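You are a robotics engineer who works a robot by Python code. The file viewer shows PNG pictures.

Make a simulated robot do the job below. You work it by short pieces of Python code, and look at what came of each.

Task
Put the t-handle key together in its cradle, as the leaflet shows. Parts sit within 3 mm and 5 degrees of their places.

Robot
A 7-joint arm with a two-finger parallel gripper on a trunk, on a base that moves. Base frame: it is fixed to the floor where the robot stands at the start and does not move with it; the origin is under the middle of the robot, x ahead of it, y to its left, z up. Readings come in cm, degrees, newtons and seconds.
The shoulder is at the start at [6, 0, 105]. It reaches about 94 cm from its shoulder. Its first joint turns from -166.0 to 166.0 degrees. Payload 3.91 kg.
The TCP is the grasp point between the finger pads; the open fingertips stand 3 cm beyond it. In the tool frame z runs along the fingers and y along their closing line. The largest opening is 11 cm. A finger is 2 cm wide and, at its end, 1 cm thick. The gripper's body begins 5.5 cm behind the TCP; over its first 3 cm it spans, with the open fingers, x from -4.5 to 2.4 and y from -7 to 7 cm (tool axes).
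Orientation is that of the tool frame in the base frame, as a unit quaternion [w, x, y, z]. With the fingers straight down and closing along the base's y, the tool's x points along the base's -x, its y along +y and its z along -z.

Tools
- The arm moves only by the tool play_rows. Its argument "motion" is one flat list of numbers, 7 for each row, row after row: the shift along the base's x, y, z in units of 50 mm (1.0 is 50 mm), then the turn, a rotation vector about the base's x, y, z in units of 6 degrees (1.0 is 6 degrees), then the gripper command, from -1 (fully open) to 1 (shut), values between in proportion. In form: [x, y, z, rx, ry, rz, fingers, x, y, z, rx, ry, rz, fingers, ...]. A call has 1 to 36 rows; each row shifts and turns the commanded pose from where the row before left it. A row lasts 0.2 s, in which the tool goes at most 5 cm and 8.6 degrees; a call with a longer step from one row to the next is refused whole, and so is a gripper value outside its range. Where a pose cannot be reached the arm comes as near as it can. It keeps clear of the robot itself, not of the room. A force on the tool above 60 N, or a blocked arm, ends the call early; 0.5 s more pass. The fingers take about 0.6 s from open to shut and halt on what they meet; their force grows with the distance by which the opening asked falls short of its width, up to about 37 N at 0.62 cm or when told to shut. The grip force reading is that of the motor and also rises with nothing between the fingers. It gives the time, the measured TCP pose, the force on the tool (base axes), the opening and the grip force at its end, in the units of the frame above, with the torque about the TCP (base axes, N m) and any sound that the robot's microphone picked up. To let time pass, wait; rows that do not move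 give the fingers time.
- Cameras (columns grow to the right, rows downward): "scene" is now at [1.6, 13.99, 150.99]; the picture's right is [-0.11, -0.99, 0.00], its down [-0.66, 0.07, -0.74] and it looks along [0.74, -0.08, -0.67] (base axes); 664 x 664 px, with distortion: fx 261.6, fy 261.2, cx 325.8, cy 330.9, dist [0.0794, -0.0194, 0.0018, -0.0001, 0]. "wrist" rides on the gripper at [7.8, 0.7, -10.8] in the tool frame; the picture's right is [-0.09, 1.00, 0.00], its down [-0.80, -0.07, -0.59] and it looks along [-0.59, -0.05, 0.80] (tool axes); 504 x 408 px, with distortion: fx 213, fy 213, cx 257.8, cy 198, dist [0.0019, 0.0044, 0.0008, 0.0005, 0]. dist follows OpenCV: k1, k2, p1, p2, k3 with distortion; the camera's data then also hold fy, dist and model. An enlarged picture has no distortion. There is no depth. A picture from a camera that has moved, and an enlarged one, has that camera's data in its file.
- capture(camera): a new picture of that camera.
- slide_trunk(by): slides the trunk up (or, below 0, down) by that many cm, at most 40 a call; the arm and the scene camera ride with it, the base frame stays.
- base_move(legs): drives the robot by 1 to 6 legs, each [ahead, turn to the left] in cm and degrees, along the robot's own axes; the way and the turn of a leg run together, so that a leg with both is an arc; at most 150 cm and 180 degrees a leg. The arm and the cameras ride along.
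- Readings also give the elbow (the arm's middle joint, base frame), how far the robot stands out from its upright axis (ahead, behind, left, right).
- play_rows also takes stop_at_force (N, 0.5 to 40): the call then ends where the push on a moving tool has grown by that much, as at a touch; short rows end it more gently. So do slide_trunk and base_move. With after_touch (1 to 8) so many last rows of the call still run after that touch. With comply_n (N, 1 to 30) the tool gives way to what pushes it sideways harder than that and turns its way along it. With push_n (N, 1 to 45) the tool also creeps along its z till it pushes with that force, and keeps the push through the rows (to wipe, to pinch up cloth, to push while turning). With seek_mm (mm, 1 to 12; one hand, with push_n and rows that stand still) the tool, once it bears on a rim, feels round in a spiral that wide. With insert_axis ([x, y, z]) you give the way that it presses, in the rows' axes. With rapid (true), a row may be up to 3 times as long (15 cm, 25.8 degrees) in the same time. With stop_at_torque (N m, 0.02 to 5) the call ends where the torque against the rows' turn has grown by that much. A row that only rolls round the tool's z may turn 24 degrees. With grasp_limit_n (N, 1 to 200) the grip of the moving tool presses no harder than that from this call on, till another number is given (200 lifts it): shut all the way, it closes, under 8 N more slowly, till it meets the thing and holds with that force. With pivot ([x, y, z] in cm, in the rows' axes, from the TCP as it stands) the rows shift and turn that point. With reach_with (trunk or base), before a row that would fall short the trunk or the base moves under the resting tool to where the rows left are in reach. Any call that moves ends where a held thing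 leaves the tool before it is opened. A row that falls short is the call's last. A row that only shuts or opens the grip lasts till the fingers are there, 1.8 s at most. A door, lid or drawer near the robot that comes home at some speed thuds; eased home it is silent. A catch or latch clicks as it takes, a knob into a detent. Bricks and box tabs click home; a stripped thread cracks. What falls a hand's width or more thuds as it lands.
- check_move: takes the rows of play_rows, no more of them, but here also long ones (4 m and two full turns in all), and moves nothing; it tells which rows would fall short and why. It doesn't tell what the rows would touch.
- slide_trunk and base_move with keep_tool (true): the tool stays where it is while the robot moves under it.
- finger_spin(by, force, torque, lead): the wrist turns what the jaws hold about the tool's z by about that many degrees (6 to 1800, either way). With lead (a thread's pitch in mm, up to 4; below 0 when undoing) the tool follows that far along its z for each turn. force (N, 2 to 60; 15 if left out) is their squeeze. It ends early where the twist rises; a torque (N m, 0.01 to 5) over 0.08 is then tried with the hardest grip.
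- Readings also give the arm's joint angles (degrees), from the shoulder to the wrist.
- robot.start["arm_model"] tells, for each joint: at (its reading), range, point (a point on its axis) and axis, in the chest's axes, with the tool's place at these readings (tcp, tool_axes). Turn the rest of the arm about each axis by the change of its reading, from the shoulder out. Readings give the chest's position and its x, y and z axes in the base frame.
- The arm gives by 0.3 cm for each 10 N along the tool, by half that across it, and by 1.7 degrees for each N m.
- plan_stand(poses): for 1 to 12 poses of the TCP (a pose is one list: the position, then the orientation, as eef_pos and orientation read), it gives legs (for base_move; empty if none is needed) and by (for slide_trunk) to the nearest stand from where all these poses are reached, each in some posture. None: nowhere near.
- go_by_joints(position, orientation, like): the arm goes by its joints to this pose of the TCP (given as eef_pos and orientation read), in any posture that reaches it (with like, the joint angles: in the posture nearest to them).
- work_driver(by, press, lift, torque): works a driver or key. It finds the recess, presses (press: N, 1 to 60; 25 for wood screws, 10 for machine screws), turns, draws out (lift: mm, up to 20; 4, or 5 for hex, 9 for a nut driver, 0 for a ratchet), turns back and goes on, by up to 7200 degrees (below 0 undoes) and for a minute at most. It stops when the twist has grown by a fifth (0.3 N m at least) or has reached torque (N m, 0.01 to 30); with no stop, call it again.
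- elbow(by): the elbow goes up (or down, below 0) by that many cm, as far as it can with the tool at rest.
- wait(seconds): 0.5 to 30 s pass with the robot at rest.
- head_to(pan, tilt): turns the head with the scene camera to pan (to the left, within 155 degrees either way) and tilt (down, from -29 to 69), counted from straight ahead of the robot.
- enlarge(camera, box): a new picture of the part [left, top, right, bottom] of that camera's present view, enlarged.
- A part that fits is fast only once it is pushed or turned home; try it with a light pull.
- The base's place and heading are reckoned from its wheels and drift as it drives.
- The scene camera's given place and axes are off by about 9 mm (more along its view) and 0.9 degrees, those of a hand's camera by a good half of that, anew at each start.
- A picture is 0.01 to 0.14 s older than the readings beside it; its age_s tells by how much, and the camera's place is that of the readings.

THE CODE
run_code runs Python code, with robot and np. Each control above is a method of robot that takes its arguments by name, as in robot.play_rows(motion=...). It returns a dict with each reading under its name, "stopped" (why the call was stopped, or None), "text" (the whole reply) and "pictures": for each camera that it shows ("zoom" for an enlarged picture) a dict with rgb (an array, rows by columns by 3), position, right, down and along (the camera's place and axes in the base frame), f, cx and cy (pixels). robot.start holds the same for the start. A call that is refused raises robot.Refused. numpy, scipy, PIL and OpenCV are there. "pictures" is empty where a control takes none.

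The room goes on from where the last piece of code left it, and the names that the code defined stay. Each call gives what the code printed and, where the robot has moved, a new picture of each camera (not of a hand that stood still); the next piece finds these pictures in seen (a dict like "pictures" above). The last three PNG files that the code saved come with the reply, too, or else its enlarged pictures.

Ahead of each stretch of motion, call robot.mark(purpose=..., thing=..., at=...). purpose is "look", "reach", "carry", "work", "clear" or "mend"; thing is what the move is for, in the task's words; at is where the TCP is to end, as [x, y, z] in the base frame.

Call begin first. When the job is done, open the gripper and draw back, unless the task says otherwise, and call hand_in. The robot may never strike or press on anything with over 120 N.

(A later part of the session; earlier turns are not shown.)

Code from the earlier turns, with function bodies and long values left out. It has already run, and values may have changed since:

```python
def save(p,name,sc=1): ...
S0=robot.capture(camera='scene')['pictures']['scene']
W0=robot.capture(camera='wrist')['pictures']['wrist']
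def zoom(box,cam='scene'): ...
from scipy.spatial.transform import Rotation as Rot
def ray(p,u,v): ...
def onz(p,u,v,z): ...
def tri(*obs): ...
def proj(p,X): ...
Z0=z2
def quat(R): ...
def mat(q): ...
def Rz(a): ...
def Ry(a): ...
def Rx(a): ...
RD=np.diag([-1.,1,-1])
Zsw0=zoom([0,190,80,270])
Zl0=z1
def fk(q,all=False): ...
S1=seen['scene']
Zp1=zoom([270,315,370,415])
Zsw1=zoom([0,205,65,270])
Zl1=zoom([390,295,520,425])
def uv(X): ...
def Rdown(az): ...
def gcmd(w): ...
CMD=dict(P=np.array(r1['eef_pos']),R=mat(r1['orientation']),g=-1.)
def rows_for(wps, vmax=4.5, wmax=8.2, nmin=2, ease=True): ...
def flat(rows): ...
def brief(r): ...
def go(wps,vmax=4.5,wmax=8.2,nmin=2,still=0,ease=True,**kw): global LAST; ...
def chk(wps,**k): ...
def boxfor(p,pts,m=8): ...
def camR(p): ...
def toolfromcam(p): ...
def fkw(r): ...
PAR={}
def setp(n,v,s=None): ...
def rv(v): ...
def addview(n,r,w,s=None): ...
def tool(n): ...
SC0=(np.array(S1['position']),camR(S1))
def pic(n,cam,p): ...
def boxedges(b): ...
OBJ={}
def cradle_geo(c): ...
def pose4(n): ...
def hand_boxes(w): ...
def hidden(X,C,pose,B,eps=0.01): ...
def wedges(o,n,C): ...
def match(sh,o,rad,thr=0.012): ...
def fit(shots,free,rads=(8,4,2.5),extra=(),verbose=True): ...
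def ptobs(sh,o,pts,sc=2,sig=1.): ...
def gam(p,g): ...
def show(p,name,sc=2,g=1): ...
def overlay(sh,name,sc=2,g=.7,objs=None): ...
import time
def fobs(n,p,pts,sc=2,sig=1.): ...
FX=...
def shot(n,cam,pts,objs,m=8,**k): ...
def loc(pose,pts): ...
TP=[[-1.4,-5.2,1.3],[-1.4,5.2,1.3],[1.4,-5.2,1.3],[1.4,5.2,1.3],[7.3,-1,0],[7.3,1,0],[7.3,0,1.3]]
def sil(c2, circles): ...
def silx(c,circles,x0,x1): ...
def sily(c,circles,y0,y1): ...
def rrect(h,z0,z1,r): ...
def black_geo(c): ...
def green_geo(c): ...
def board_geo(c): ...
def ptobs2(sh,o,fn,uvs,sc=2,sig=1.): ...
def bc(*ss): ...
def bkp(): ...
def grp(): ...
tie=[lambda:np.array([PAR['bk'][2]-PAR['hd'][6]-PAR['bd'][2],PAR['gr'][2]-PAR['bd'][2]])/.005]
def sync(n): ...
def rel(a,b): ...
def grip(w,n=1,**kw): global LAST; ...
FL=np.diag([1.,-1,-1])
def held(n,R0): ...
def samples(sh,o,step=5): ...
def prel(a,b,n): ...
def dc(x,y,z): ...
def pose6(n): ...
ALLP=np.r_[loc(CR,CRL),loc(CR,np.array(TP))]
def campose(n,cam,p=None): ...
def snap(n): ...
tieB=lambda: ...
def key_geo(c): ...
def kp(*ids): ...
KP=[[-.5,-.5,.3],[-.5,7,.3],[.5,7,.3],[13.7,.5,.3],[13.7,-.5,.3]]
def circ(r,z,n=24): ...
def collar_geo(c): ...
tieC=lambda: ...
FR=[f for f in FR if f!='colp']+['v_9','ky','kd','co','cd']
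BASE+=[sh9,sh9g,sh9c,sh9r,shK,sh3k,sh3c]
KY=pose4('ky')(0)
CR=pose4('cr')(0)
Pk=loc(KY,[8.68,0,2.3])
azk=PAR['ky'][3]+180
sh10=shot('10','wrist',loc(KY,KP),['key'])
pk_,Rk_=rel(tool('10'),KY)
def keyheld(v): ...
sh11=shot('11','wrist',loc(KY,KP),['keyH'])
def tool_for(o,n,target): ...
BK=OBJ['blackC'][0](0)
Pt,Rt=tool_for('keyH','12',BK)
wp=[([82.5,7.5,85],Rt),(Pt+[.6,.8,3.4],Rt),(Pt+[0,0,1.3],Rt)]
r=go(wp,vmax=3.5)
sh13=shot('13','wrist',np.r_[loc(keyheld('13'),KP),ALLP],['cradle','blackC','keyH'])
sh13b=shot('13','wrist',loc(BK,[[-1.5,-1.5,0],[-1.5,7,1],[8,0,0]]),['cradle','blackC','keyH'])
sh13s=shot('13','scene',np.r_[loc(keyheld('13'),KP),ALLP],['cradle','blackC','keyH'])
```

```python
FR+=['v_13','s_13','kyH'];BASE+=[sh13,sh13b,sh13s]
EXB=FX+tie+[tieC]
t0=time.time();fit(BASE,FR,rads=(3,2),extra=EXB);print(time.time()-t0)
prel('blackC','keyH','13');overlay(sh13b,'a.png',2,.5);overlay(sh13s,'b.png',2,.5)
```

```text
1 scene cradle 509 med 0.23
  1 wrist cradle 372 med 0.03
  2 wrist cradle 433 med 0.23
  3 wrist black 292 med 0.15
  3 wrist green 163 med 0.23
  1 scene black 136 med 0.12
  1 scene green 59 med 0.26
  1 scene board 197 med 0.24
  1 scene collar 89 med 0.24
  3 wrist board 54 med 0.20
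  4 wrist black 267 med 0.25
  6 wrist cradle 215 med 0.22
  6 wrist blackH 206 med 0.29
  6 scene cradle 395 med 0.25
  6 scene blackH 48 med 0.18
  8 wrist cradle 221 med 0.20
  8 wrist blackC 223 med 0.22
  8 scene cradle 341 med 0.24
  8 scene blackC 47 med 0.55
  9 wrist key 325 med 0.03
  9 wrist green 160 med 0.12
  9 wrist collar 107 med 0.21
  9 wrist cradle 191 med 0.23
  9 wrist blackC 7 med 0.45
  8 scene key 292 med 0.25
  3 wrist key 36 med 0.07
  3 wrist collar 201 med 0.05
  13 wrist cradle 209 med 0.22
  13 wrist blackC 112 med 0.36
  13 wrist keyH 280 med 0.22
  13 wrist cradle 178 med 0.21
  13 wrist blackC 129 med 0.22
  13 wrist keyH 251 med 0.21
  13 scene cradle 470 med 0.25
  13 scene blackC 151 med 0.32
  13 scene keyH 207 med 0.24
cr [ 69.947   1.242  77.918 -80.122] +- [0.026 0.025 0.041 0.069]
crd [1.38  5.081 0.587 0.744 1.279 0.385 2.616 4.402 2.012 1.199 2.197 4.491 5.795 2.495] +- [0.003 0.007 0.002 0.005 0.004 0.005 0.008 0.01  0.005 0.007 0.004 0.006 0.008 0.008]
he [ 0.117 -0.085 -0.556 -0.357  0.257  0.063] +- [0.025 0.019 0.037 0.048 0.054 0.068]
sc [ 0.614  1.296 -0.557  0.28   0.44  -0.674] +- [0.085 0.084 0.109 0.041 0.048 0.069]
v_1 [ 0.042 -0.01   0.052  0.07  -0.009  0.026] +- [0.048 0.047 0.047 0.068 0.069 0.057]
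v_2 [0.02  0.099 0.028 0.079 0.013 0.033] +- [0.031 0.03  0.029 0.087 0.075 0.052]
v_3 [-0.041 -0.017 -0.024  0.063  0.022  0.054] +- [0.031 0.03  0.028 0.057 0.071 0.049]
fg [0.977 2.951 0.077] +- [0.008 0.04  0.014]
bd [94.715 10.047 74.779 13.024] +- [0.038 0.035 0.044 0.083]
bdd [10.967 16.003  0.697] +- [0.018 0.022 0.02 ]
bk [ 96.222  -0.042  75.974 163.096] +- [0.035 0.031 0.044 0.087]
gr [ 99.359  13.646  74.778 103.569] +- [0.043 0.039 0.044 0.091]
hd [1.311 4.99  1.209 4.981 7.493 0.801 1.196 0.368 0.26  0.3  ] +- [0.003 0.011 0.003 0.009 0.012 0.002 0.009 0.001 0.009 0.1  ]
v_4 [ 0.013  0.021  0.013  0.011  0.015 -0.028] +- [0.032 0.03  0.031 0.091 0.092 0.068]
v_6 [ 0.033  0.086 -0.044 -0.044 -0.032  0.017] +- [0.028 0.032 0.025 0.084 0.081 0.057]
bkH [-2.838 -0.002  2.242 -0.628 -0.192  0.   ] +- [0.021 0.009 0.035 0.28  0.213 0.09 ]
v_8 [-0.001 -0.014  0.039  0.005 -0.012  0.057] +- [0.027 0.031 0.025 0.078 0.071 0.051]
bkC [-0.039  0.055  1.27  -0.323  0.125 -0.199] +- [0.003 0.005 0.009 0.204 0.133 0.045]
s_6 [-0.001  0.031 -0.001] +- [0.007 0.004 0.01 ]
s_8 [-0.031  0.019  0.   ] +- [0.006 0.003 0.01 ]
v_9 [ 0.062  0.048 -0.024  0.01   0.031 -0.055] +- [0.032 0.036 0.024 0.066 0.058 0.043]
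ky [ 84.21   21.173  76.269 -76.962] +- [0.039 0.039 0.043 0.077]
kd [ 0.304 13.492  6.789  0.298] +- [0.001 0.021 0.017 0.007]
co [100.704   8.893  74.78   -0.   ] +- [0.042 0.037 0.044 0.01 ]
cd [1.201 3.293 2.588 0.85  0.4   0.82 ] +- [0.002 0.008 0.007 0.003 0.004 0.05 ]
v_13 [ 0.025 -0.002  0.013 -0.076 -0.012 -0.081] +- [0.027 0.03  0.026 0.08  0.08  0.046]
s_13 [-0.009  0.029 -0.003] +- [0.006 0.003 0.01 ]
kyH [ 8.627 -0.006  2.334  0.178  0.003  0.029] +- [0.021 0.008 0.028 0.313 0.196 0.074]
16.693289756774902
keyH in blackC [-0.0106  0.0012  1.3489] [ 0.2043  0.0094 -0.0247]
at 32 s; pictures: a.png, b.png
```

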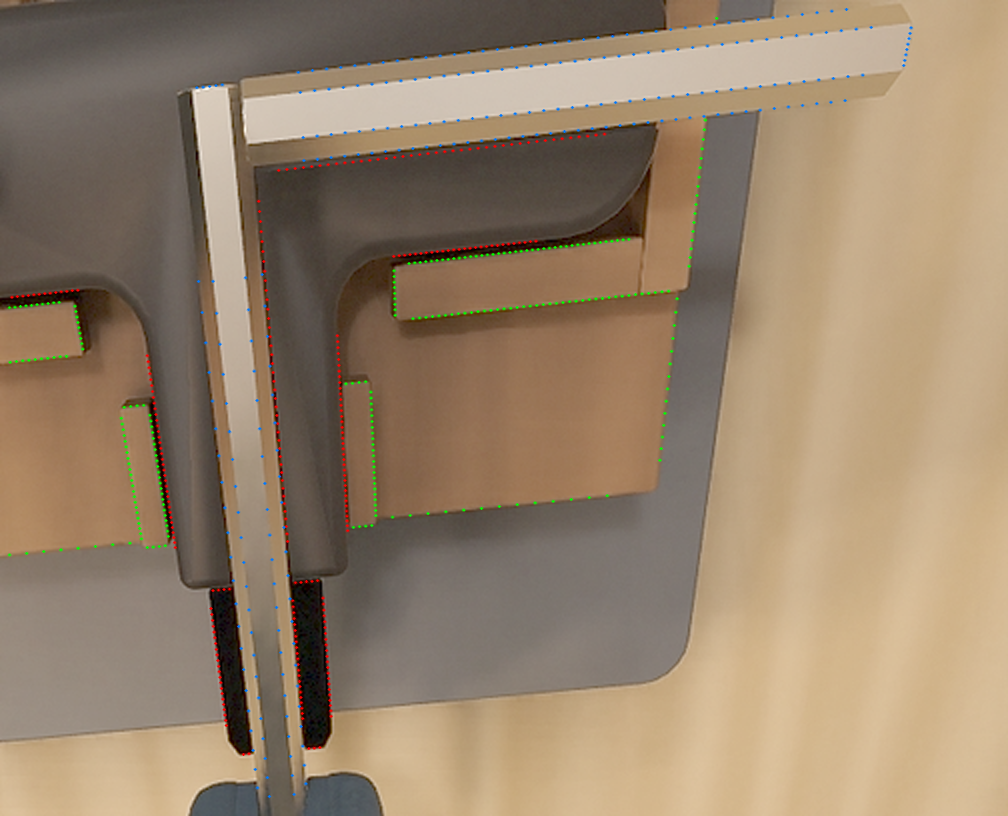

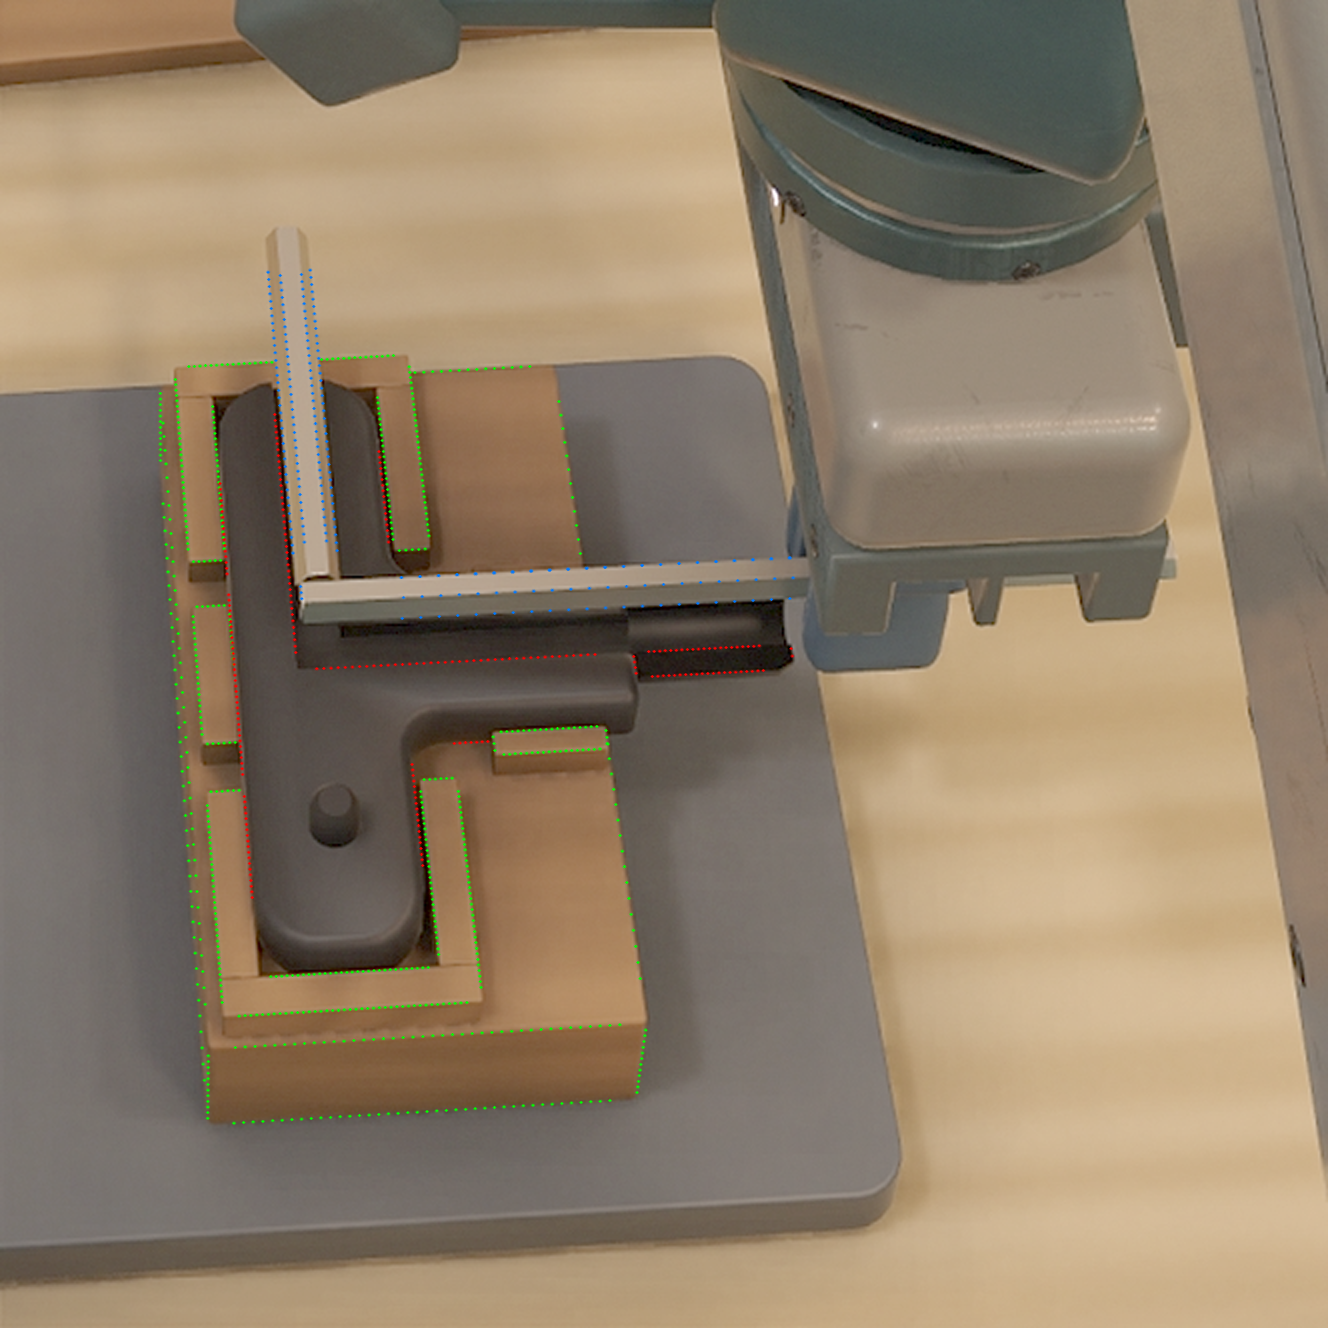

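```python
P0=CMD['P'].copy()
r=go([(P0+dc(.01,0,-1.3),CMD['R'])],vmax=.3,stop_at_force=3,still=2)
snap('14');BK=OBJ['blackC'][0](0);AK=np.r_[loc(BK,KP),ALLP]
sh14=shot('14','wrist',AK,['cradle','blackC','keyH']);sh14s=shot('14','scene',AK,['cradle','blackC','keyH'])
fit([sh14,sh14s],['v_14','s_14','kyH'],rads=(6,4,2));prel('blackC','keyH','14');show(sh14['p'],'a.png',2,.5);overlay(sh14s,'b.png',1.5,.6)
```

```text
t 33.6 pos [71.47, -7.37, 81.42] q [-0.001, 0.645, 0.764, 0.002] F [-0.2, 1.3, 0.7] T [-0.03, 0.02, 0.04] w 0.58 ff 29.1 stopped None
 joints [-12.2, 34.0, -15.9, 132.4, 32.5, 17.0, 61.4] chest [29.95, -16.04, 105.04]
  >> mean force: [0.14, -0.08, 0.01]
  >> joints allow a turn about the tool's z of: [150.0, -330.0]
 read-cmd [ 0.0299 -0.1633 -0.0099] [ 0.1929  0.1946 -0.064 ]
  14 wrist cradle 220 med 0.21
  14 wrist blackC 156 med 0.30
  14 wrist keyH 238 med 0.23
  14 scene cradle 481 med 0.25
  14 scene blackC 138 med 0.50
  14 scene keyH 161 med 0.23
v_14 [ 0.041  0.07   0.032 -0.033 -0.014  0.095] +- [0.006 0.005 0.013 0.086 0.076 0.036]
s_14 [-0.013  0.021 -0.002] +- [0.006 0.002 0.01 ]
kyH [ 8.628 -0.009  2.331 -0.027 -0.054  0.027] +- [0.004 0.005 0.019 0.358 0.225 0.05 ]
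keyH in blackC [ 0.0317 -0.0131 -0.0313] [ 0.4911  0.001  -0.0103]
at 34 s; pictures: scene, wrist, a.png, b.png
```

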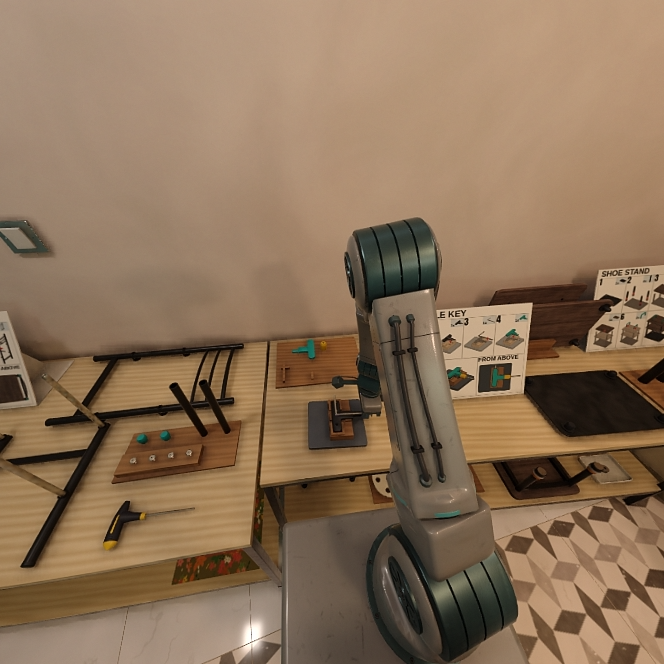

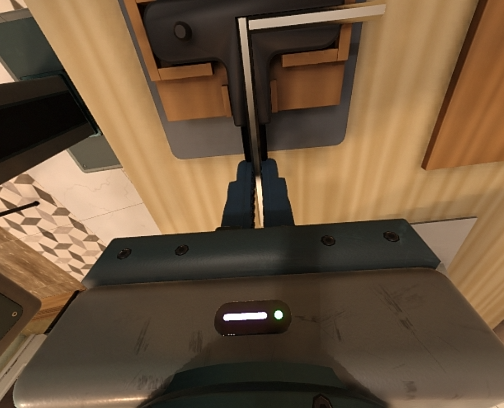

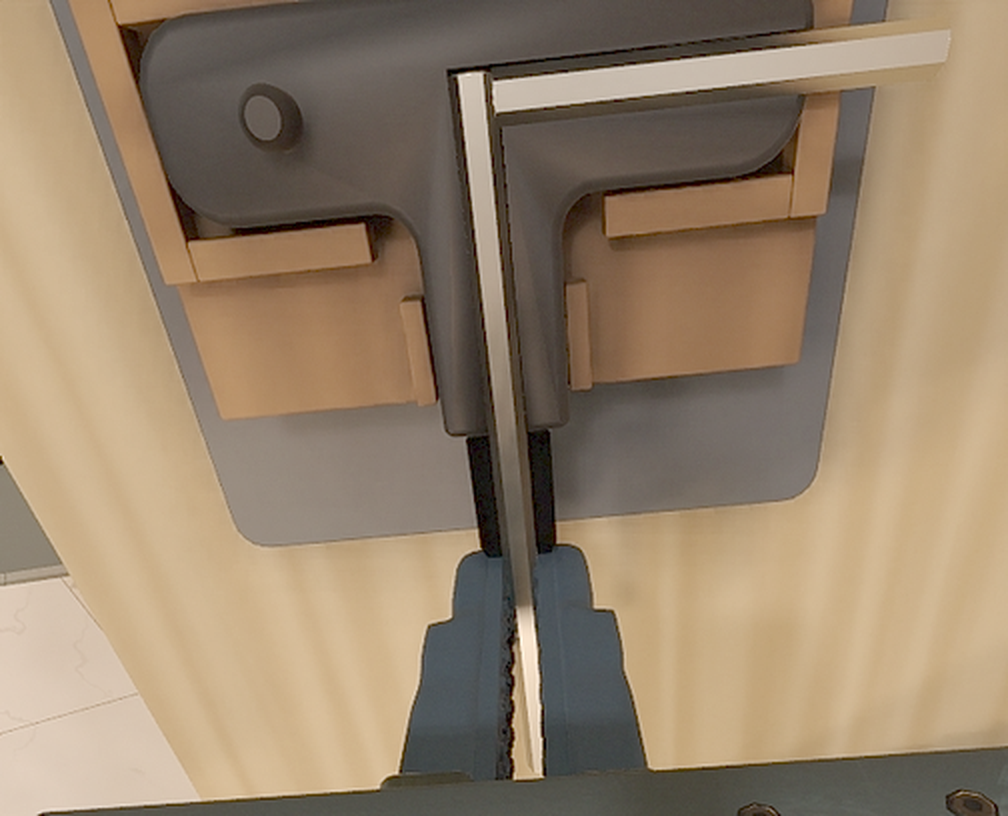

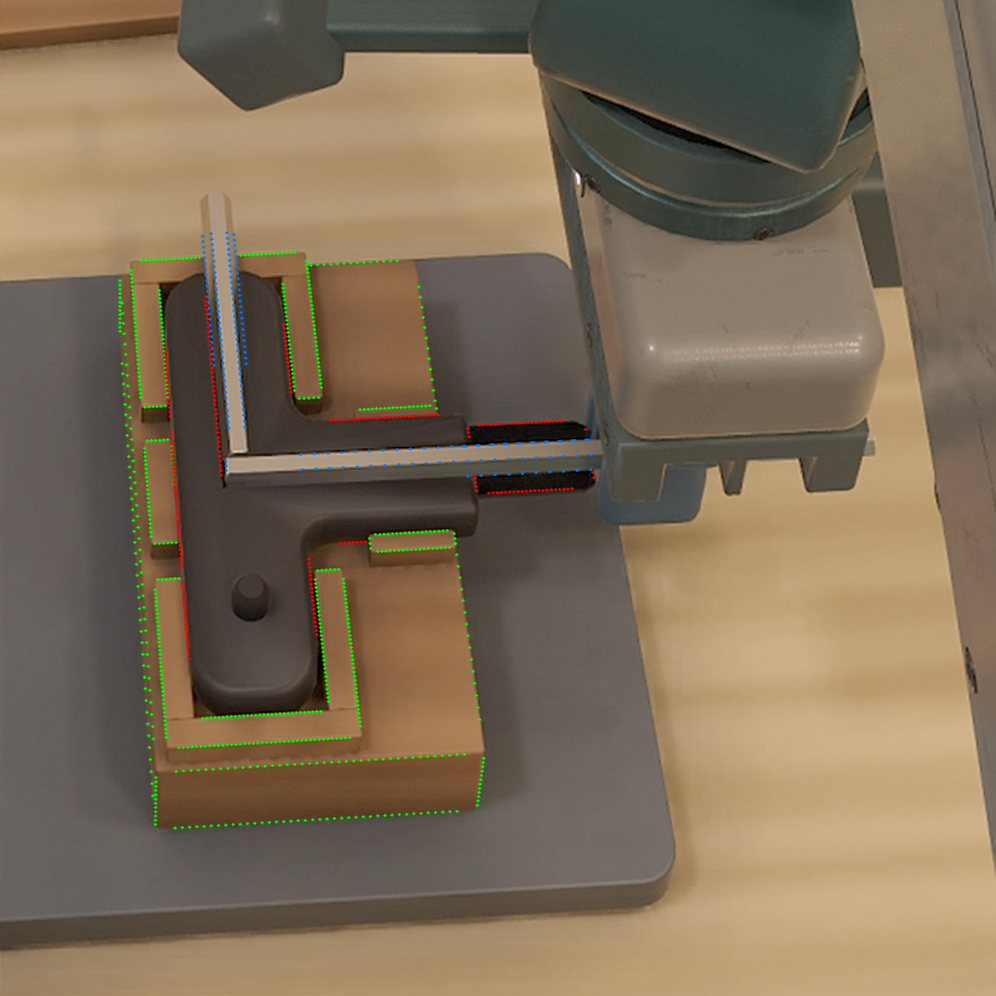

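```python
robot.mark(purpose='clear',thing='hex key',at=[71.5,-7.3,85.5])
r=grip(2.2)
snap('15');setp('kyC',PAR['bkC'],[.3,.3,.3,3,3,3]);OBJ['keyC']=(pose6('kyC'),key_geo)
sh15=shot('15','wrist',AK,['cradle','blackC','keyC']);sh15s=shot('15','scene',AK,['cradle','blackC','keyC'])
bkC_old=PAR['bkC'].copy()
fit([sh15,sh15s],['v_15','s_15','kyC','bkC'],rads=(5,3,2));prel('blackC','keyC','15');show(sh15['p'],'a.png',2,.5)
# start camera pose from the board and cradle, then the wall switch
_cp=campose;setp('s0',[0,0,0],[3,3,2])
def campose(n,cam,p=None):
    if n!='0': return _cp(n,cam,p)
    C,R=_cp('1','scene');d=PAR['s0'];Q=Rz(d[2])@camR(S0)@camR(S1).T
    return np.array(S0['position'])+Q@(C-SC0[0])+[d[0],d[1],0],Q@R
addview('0',robot.start,W0);sh0=dict(v='0',cam='scene',p=Z0,objs=['cradle','board','collar','green','key'])
e0=[ptobs2(sh0,'board',bc((-1,1),(-1,-1),(1,-1),(1,1)),[(150,557),(790,400),(622,157),(50,282)],1.5)]
fit([],['s0'],rads=(0,),extra=e0);fit([sh0],['s0'],rads=(4,2))
U=Rz(PAR['bd'][3])[:,0]
for a,b in [((414,301),(333,335)),((201,326),(77,347)),((533,404),(500,465))]:
    X,e=tri((pic('0','scene',Zsw0),*a),(pic('1','scene',Zsw1),*b));print('switch',X,e,X@U)
for n,a,b in [('leafTL',(86,227),(70,140)),('leafBL',(170,889),(76,838))]:
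    X,e=tri((pic('0','scene',Zl0),a[0]/1.5,a[1]/1.5),(pic('1','scene',Zl1),b[0]/1.5,b[1]/1.5));print(n,X,e,(X-CR[0])@CR[1])
print('table back',onz(pic('1','scene',Zp1),0,263/1.5,74.05)@U,onz(pic('1','scene',Zp1),663,180/1.5,74.05)@U)
GR=pose4('gr')(0);Pg=loc(GR,[2.9,0,3.35]);print(Pg,Pg@U)
Rg=Rdown(PAR['gr'][3])
wp=[(CMD['P']+[0,0,3.2],CMD['R'],2.2),([80,0,87],Rg,3.2),(Pg+[-2.5,-1.2,5.5],Rg,4.2)]
chk(wp+[(Pg,Rg)])
```

```text
t 34.2 pos [71.46, -7.35, 81.4] q [0.001, 0.645, 0.764, 0.004] F [0.3, -0.1, 0.7] T [0.0, -0.01, -0.02] w 2.13 ff 0.1 stopped None
 joints [-12.1, 34.0, -15.7, 132.6, 32.7, 16.6, 61.3] chest [29.96, -16.04, 105.04]
  >> mean force: [0.17, 0.07, 0.21]
  >> joints allow a turn about the tool's z of: [150.0, -330.0]
 read-cmd [ 0.0199 -0.1433 -0.0299] [ 0.2203 -0.1284 -0.0641]
  15 wrist cradle 224 med 0.06
  15 wrist blackC 86 med 0.15
  15 wrist keyC 255 med 0.23
  15 scene cradle 482 med 0.24
  15 scene blackC 134 med 0.39
  15 scene keyC 151 med 0.25
v_15 [ 0.064  0.041  0.032 -0.027 -0.019  0.045] +- [0.008 0.005 0.014 0.089 0.086 0.038]
s_15 [-0.017  0.017 -0.003] +- [0.006 0.002 0.01 ]
kyC [-0.005  0.048  1.232 -0.383 -0.061 -0.259] +- [0.005 0.008 0.023 0.337 0.244 0.058]
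bkC [-0.026  0.063  1.304 -0.714  0.602 -0.355] +- [0.005 0.012 0.024 0.507 0.288 0.094]
keyC in blackC [ 0.0219 -0.0134 -0.0719] [ 0.3327 -0.6632  0.0942]
s0 [0.111 0.742 0.053] +- [0.058 0.23  0.14 ]
  0 scene cradle 279 med 0.22
  0 scene board 229 med 0.29
  0 scene collar 80 med 0.33
  0 scene green 39 med 0.27
  0 scene key 191 med 0.03
s0 [ 0.068  0.885 -0.054] +- [0.006 0.023 0.017]
switch [ 91.175   84.9614 119.3059] [0.011, 0.011] 107.97608752739562
switch [ 89.6948  90.9035 119.3545] [0.001, 0.001] 107.87303597914472
switch [ 92.243   84.1717 115.0934] [0.043, 0.043] 108.83861616512043
leafTL [ 93.4957 -14.7028 100.4359] [0.034, 0.034] [19.7372 20.4661 22.5538]
leafBL [ 79.1335 -18.2544  74.0363] [0.058, 0.058] [20.7738  5.7077 -3.8458]
table back 107.62305326516929 107.68136081484442
[98.6781 16.465  78.1282] 99.85030779621205
12 rows every row is in reach
at 34 s; pictures: scene, wrist, a.png
```

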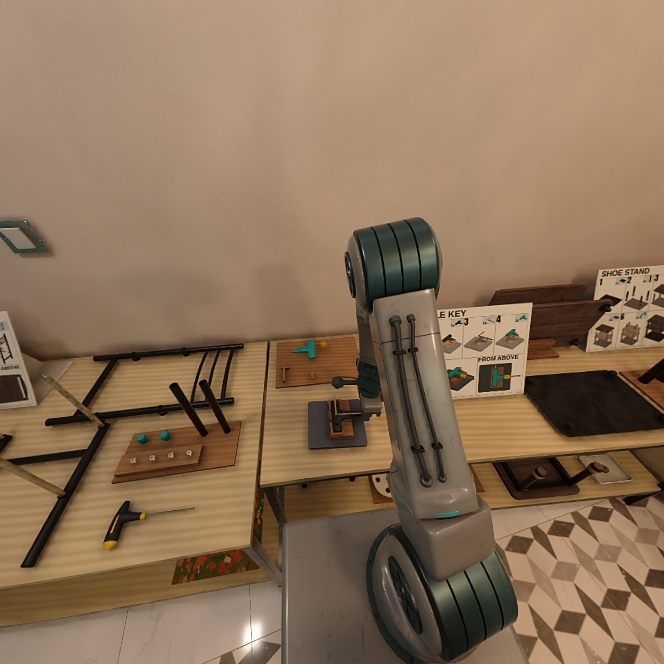

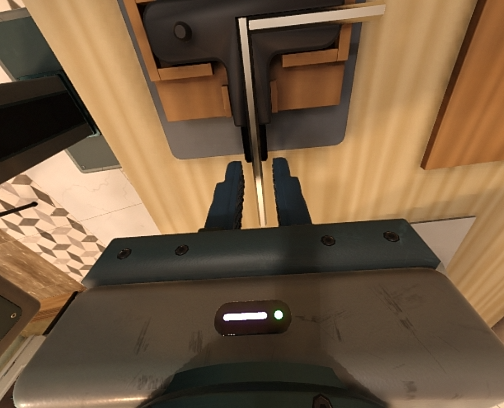

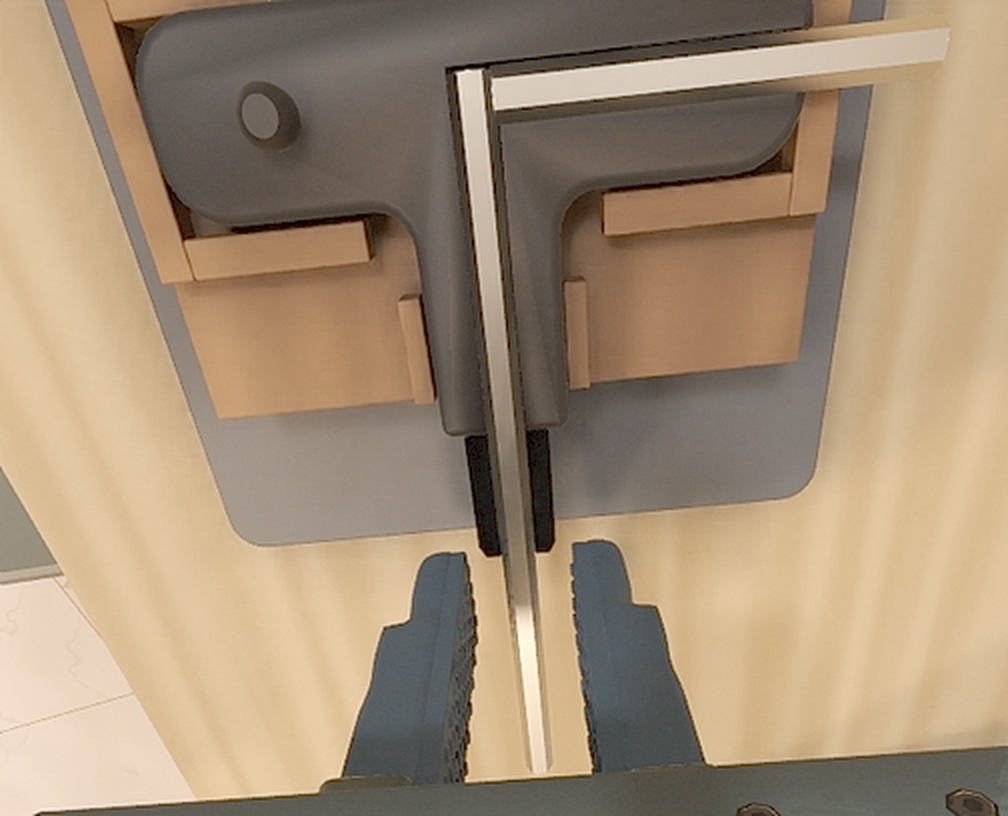

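```python
PAR['bkC']=bkC_old.copy()
robot.mark(purpose='reach',thing='green handle half',at=[float(x) for x in Pg])
wp=[(CMD['P']+[0,0,3.2],CMD['R'],2.2),([80,0,87],Rg,3.2),(Pg+[-.8,-.3,4.5],Rg,4.0)]
r=go(wp)
snap('16');sh16=shot('16','wrist',loc(GR,TP),['green'])
fit([sh16],['v_16'],rads=(8,4,2));overlay(sh16,'a.png');print(tool('16')[0]-CMD['P'],np.degrees(Rot.from_matrix(tool('16')[1]@CMD['R'].T).as_rotvec()))
```

```text
t 36.9 pos [97.94, 16.16, 82.59] q [0.003, 0.619, 0.785, 0.001] F [0.1, -0.3, 0.6] T [0.01, 0.02, -0.01] w 4.06 ff 0.0 stopped None
 joints [-22.4, 69.2, -23.7, 50.4, 24.5, 64.2, 92.4] chest [29.94, -16.04, 105.05]
  >> joints allow a turn about the tool's z of: [90.0, -290.0]
 read-cmd [ 0.0619 -0.005  -0.0382] [-0.1227 -0.3411 -0.0831]
  16 wrist green 126 med 0.26
v_16 [-0.053  0.059  0.006  0.038  0.034  0.018] +- [0.013 0.023 0.032 0.096 0.093 0.071]
[-0.0208 -0.0044  0.0319] [-0.0739 -0.1971 -0.0763]
at 37 s; pictures: scene, wrist, a.png
```

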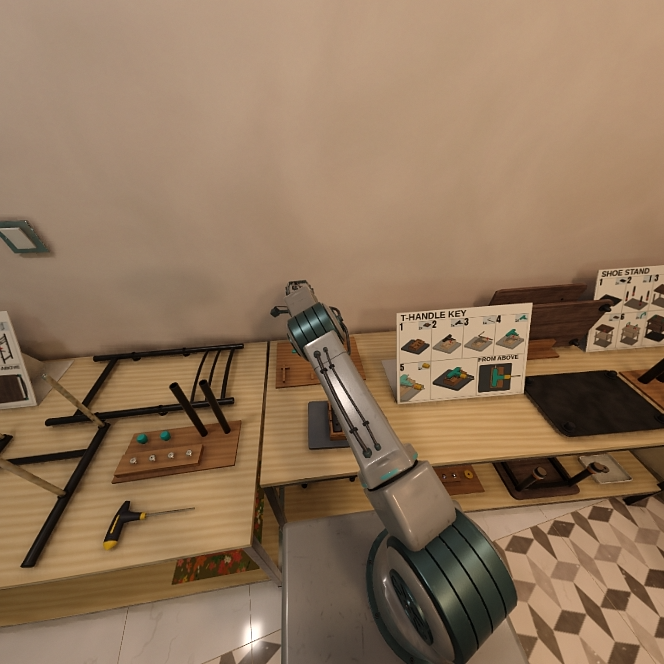

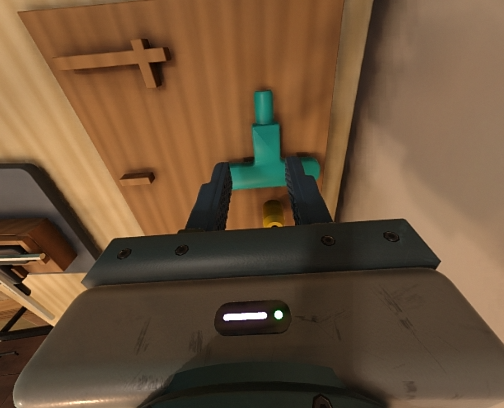

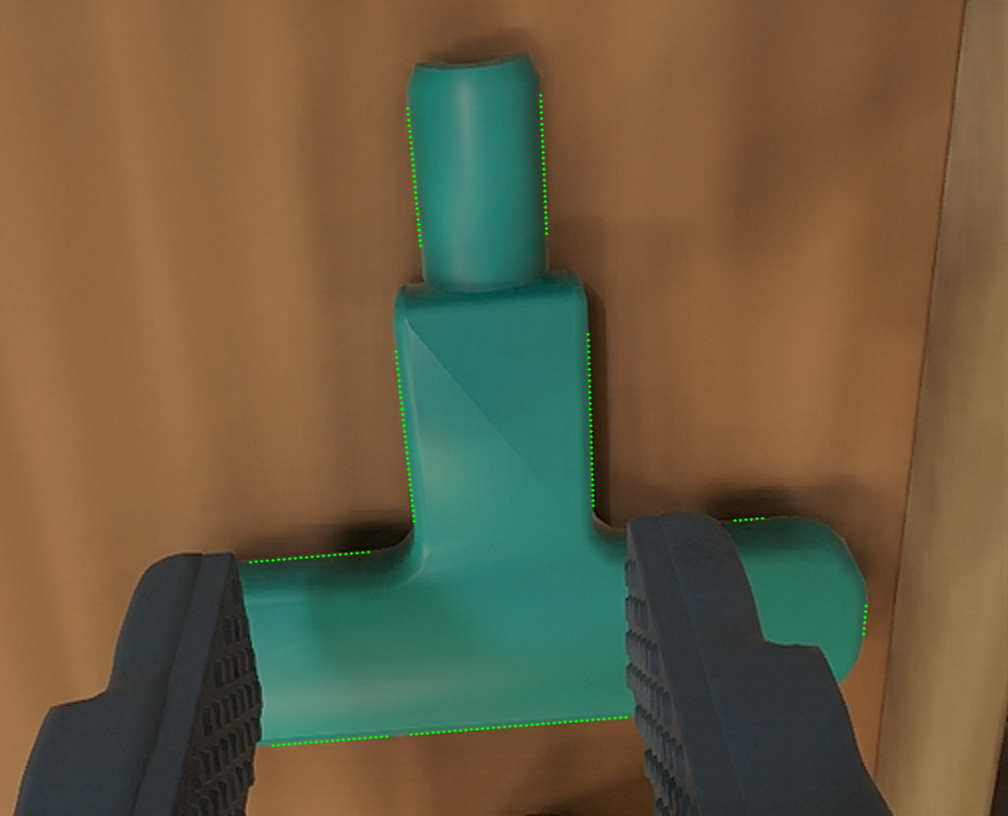

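```python
Pg2=Pg+[0,0,.02]
r=go([(Pg2+[0,0,2],Rg,3.8),(Pg2,Rg,3.8)],vmax=1.2,stop_at_force=5)
_gg=green_geo;setp('gt',[.68],[.1])
def green_geo2(c):
    E,B=_gg(c);L2=PAR['hd'][4];t=np.linspace(.15,np.pi-.15,9);rt=PAR['gt'][0]
    if c[0]>L2-3: E=E+[((L2,rt*np.cos(t[i]),rt*np.sin(t[i])),(L2,rt*np.cos(t[i+1]),rt*np.sin(t[i+1]))) for i in range(8)]
    return E,B
OBJ['green2']=(pose4('gr'),green_geo2)
snap('17');sh17=shot('17','wrist',loc(GR,TP),['green2']);sh16['objs']=['green2']
fit([sh16,sh17],['v_16','v_17','gt'],rads=(6,4,2));pg_,Rg_=rel(tool('17'),GR);print(pg_,Rg_)
if not r['stopped'] and abs(pg_[1])<.2:
    r=grip(0,grasp_limit_n=200)
    snap('18');setp('grH',list(pg_)+list(np.degrees(Rot.from_matrix(Rg_@FL.T).as_rotvec())),[.05,.1,.04,.4,.3,1]);OBJ['greenH']=(held('grH',FL),green_geo2)
    sh18=shot('18','wrist',loc(GR,TP),['greenH']);fit([sh18],['grH'],rads=(6,4,2));overlay(sh18,'a.png')
```

```text
t 39.3 pos [98.69, 16.44, 78.23] q [0.002, 0.619, 0.785, 0.001] F [1.1, -0.6, 0.0] T [0.0, 0.02, 0.0] w 3.75 ff 0.0 stopped None
 joints [-21.1, 75.4, -23.0, 44.7, 24.8, 63.3, 93.3] chest [29.94, -16.04, 105.05]
  >> joints allow a turn about the tool's z of: [90.0, -290.0]
 read-cmd [ 0.0119 -0.025   0.0818] [-0.0518 -0.251  -0.0831]
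  16 wrist green2 134 med 0.26
  17 wrist green2 116 med 0.25
v_16 [-0.052  0.058  0.005  0.04   0.035  0.02 ] +- [0.012 0.016 0.023 0.096 0.093 0.07 ]
v_17 [ 0.042  0.059 -0.086  0.062  0.014 -0.002] +- [0.006 0.014 0.019 0.095 0.095 0.075]
gt [0.63] +- [0.025]
[-2.8874 -0.0239  3.3621] [[ 1.     -0.0011 -0.0015]
 [-0.0011 -1.      0.003 ]
 [-0.0015 -0.003  -1.    ]]
t 39.9 pos [98.69, 16.45, 78.22] q [0.002, 0.619, 0.785, 0.001] F [-0.4, 0.2, 0.8] T [-0.04, -0.03, -0.01] w 2.28 ff 37.1 stopped None
 joints [-21.1, 75.4, -23.0, 44.7, 24.8, 63.3, 93.3] chest [29.95, -16.04, 105.04]
  >> mean force: [-0.21, -0.07, 0.62]
  >> joints allow a turn about the tool's z of: [90.0, -290.0]
 read-cmd [ 0.0119 -0.015   0.0718] [-0.0518 -0.251  -0.0831]
  18 wrist greenH 80 med 0.26
grH [-2.899 -0.017  3.366  0.274 -0.113  0.061] +- [0.013 0.011 0.016 0.286 0.228 0.114]
at 40 s; pictures: scene, wrist, a.png
```

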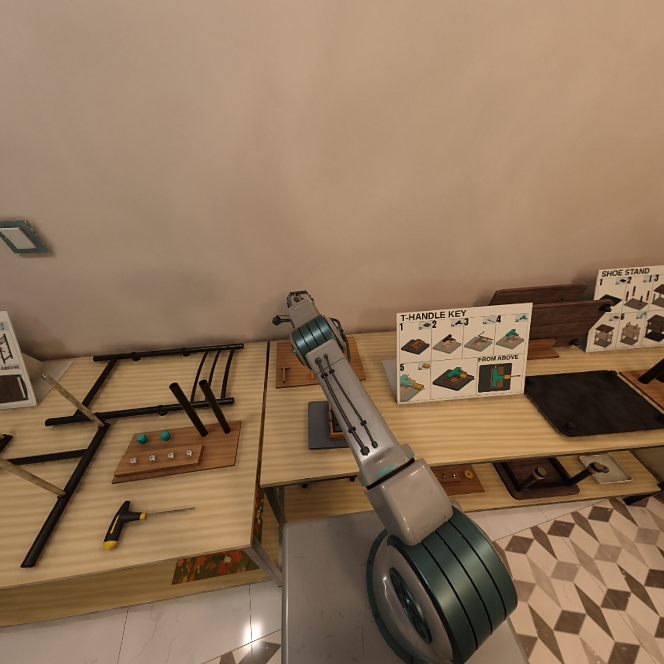

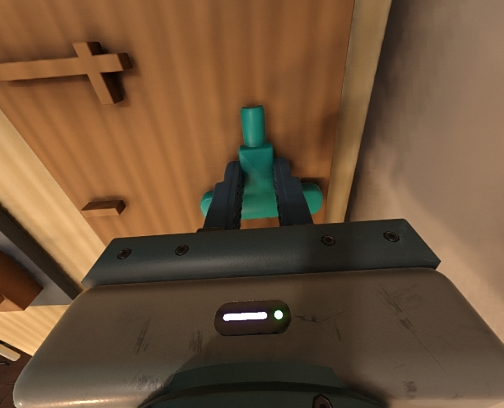

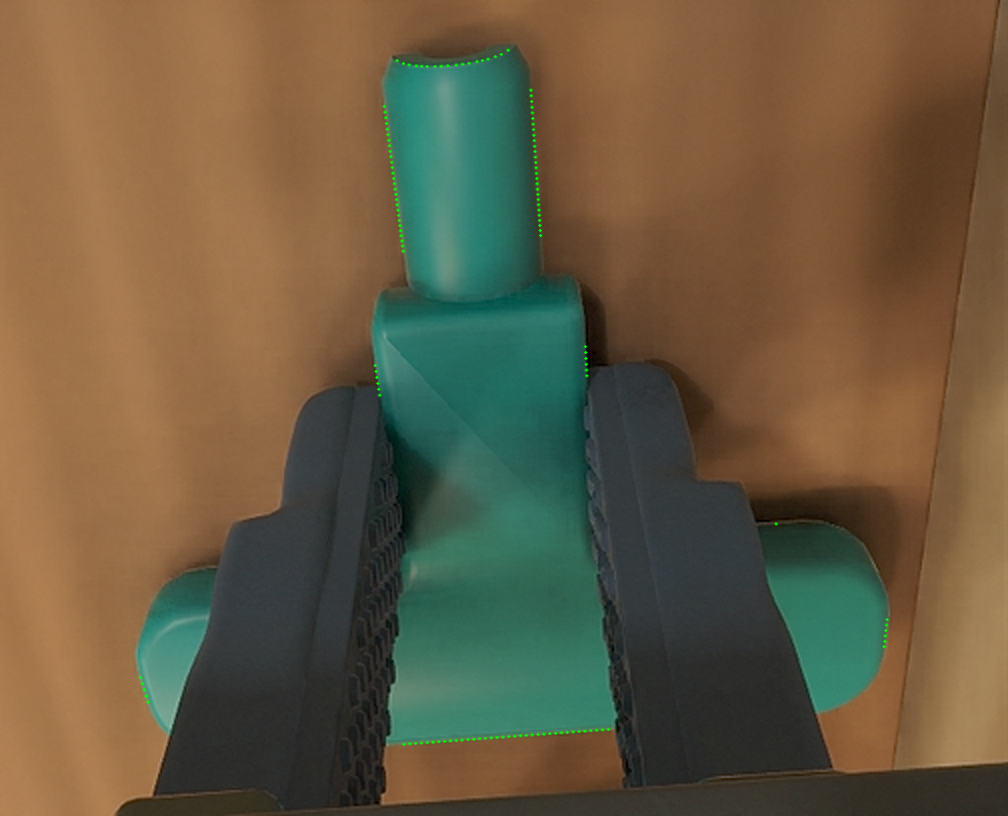

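```python
BK=(loc(CR,[-.035,.055,1.26]),Rz(PAR['cr'][3]-.23));CR=pose4('cr')(0);BK=(loc(CR,[-.035,.055,1.26]),Rz(PAR['cr'][3]-.23))
Pt,Rt=tool_for('greenH','18',BK);print(Pt,np.degrees(Rot.from_matrix(Rt@RD.T).as_rotvec()))
robot.mark(purpose='carry',thing='green handle half',at=[float(x) for x in Pt])
wp=[(CMD['P']+[-.3,0,4.5],Rdown(106)),([90,12,87],Rdown(150)),(Pt+[1.5,1,4.5],Rdown(270)),(Pt+[0,0,1.6],Rt)]
chk(wp);r=go(wp)
snap('19');AG=np.r_[AK,loc(OBJ['greenH'][0]('19'),TP)]
sh19=shot('19','wrist',AG,['cradle','greenH','keyC'],occ=['blackC']);sh19s=shot('19','scene',AG,['cradle','greenH','keyC'],occ=['blackC'])
sh19b=shot('19','wrist',np.r_[ALLP,loc(OBJ['greenH'][0]('19'),TP)],['cradle','greenH','keyC'],occ=['blackC'])
fit([sh19,sh19b,sh19s],['v_19','s_19','grH'],rads=(8,4,2));prel('blackC','greenH','19');prel('keyC','greenH','19');overlay(sh19,'a.png',2,.6);overlay(sh19s,'b.png',1.5,.6)
```

```text
[70.4825 -1.566  82.5491] [ 0.1029  0.3212 99.7083]
24 rows every row is in reach
t 45.1 pos [70.46, -1.56, 84.05] q [0.005, 0.764, -0.645, 0.0] F [0.0, -0.1, -0.5] T [0.0, 0.0, 0.0] w 2.28 ff 37.3 stopped None
 joints [5.0, 29.9, 14.1, 131.0, -20.0, 21.5, -60.1] chest [29.94, -16.04, 105.0]
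  >> joints allow a turn about the tool's z of: [310.0, -160.0]
 read-cmd [-0.0225  0.006  -0.0991] [-0.2807  0.1184 -0.0529]
  19 wrist cradle 150 med 0.25
  19 wrist greenH 46 med 0.24
  19 wrist keyC 93 med 0.25
  19 wrist cradle 208 med 0.25
  19 wrist greenH 73 med 0.23
  19 wrist keyC 43 med 0.23
  19 scene cradle 360 med 0.26
  19 scene greenH 53 med 0.22
  19 scene keyC 76 med 0.25
v_19 [-0.014  0.092  0.121 -0.077 -0.077  0.061] +- [0.006 0.009 0.011 0.075 0.055 0.027]
s_19 [-0.037  0.038 -0.001] +- [0.006 0.003 0.01 ]
grH [-2.907 -0.008  3.371  0.247 -0.033  0.071] +- [0.008 0.008 0.012 0.262 0.206 0.08 ]
greenH in blackC [-0.1231 -0.0361  1.6319] [ 0.2075 -0.476  -0.0314]
greenH in keyC [-0.1513 -0.0315  1.6705] [ 0.2672 -0.2892  0.0278]
at 45 s; pictures: scene, wrist, a.png, b.png
```

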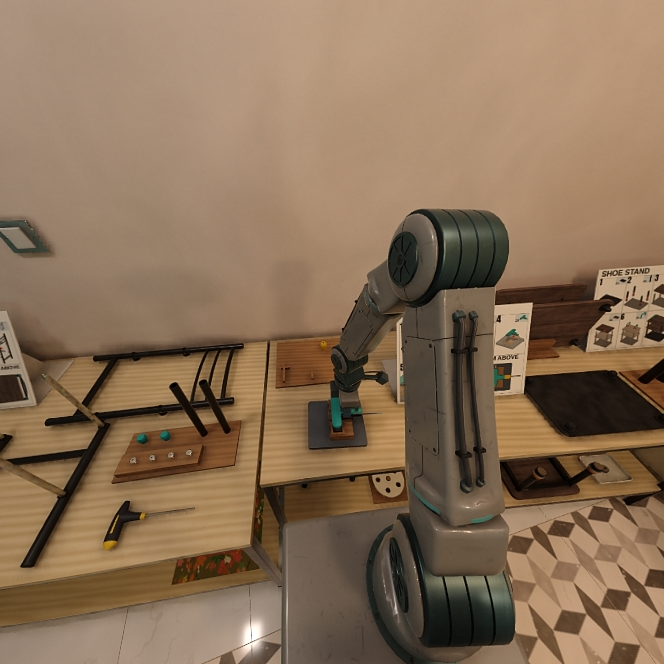

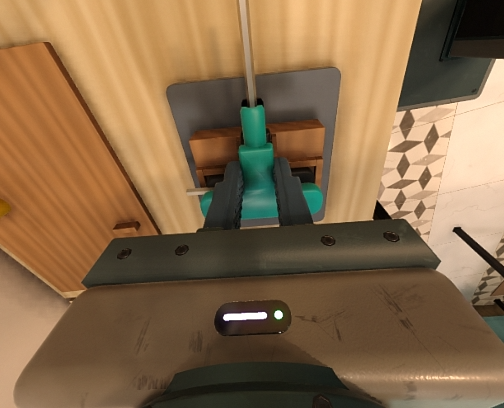

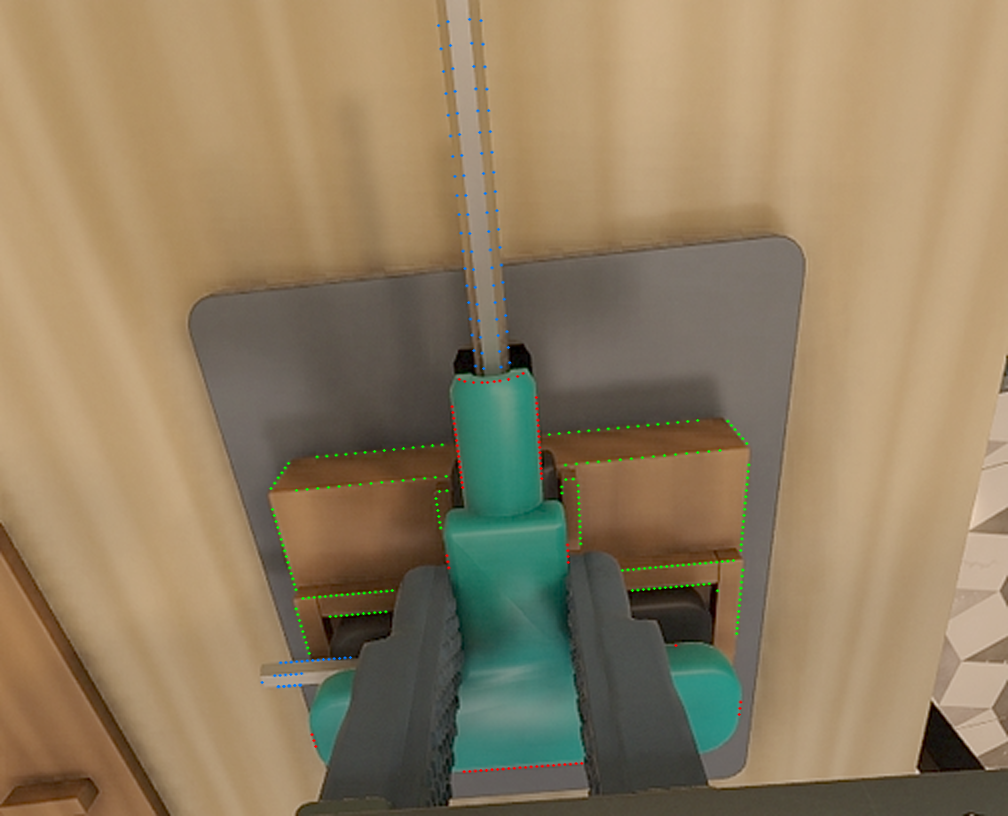

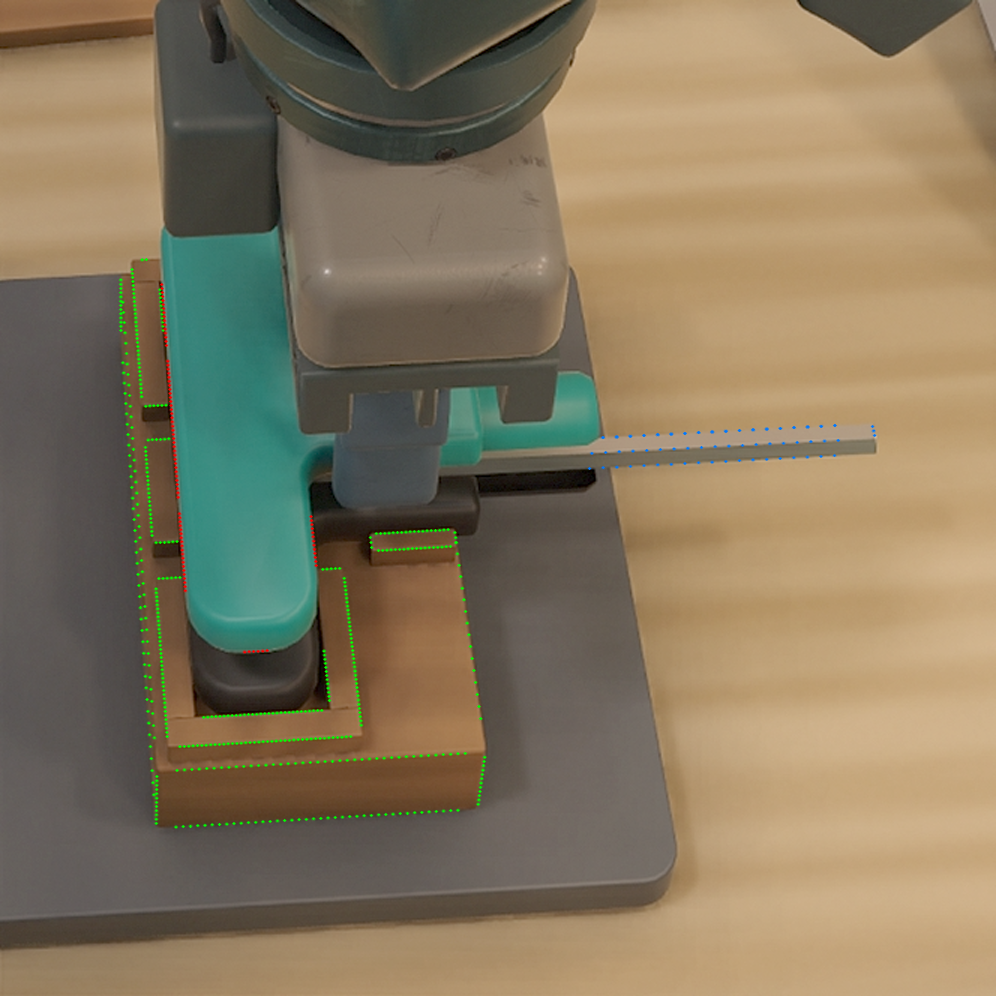

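```python
def correct(o,n,target):
    # commanded pose that brings held object o to target, from view n
    P,R=tool(n);Pt,Rt=tool_for(o,n,target);return CMD['P']+Pt-P,Rt@R.T@CMD['R']
BK=(loc(CR,[-.028,.053,1.25]),Rz(PAR['cr'][3]-.23))
Pc,Rc=correct('greenH','19',(BK[0]+[0,0,.95],BK[1]))
r=go([(Pc,Rc)],vmax=.3)
def look(n,heldo,par,objs=('cradle','keyC'),occ=('blackC',),pts=None,rads=(6,3,2)):
    snap(n);a=shot(n,'wrist',np.r_[ALLP,loc(OBJ[heldo][0](n),TP)] if pts is None else pts,list(objs)+[heldo],occ=list(occ));b=shot(n,'scene',AG if pts is None else pts,list(objs)+[heldo],occ=list(occ))
    fit([a,b],['v_'+n,'s_'+n]+par,rads=rads);return a,b
sh20,sh20s=look('20','greenH',['grH']);prel('cradle','greenH','20');prel('keyC','greenH','20')
```

```text
t 46.3 pos [70.62, -1.65, 83.56] q [0.001, 0.765, -0.644, -0.004] F [-0.5, -0.5, 0.1] T [-0.05, 0.0, -0.02] w 2.28 ff 37.1 stopped None
 joints [5.5, 31.0, 14.1, 131.0, -20.3, 20.3, -60.6] chest [29.95, -16.07, 105.0]
  >> joints allow a turn about the tool's z of: [310.0, -160.0]
 read-cmd [0.0946 0.0621 0.1308] [-0.0003  0.2282  0.1082]
  20 wrist cradle 198 med 0.25
  20 wrist keyC 31 med 0.21
  20 wrist greenH 75 med 0.25
  20 scene cradle 365 med 0.26
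  20 scene keyC 71 med 0.24
  20 scene greenH 52 med 0.24
v_20 [-0.028  0.051 -0.026 -0.09   0.016  0.053] +- [0.008 0.009 0.011 0.08  0.064 0.039]
s_20 [-0.033  0.027 -0.002] +- [0.006 0.003 0.01 ]
grH [-2.911 -0.007  3.379  0.273 -0.093  0.03 ] +- [0.008 0.011 0.013 0.3   0.206 0.099]
greenH in cradle [0.011  0.0689 2.2061] [-0.163   0.2937  0.0807]
greenH in keyC [0.0173 0.0139 0.9745] [0.2192 0.3545 0.3403]
at 46 s; pictures: scene, wrist, 126_zoom.png, 127_zoom.png
```

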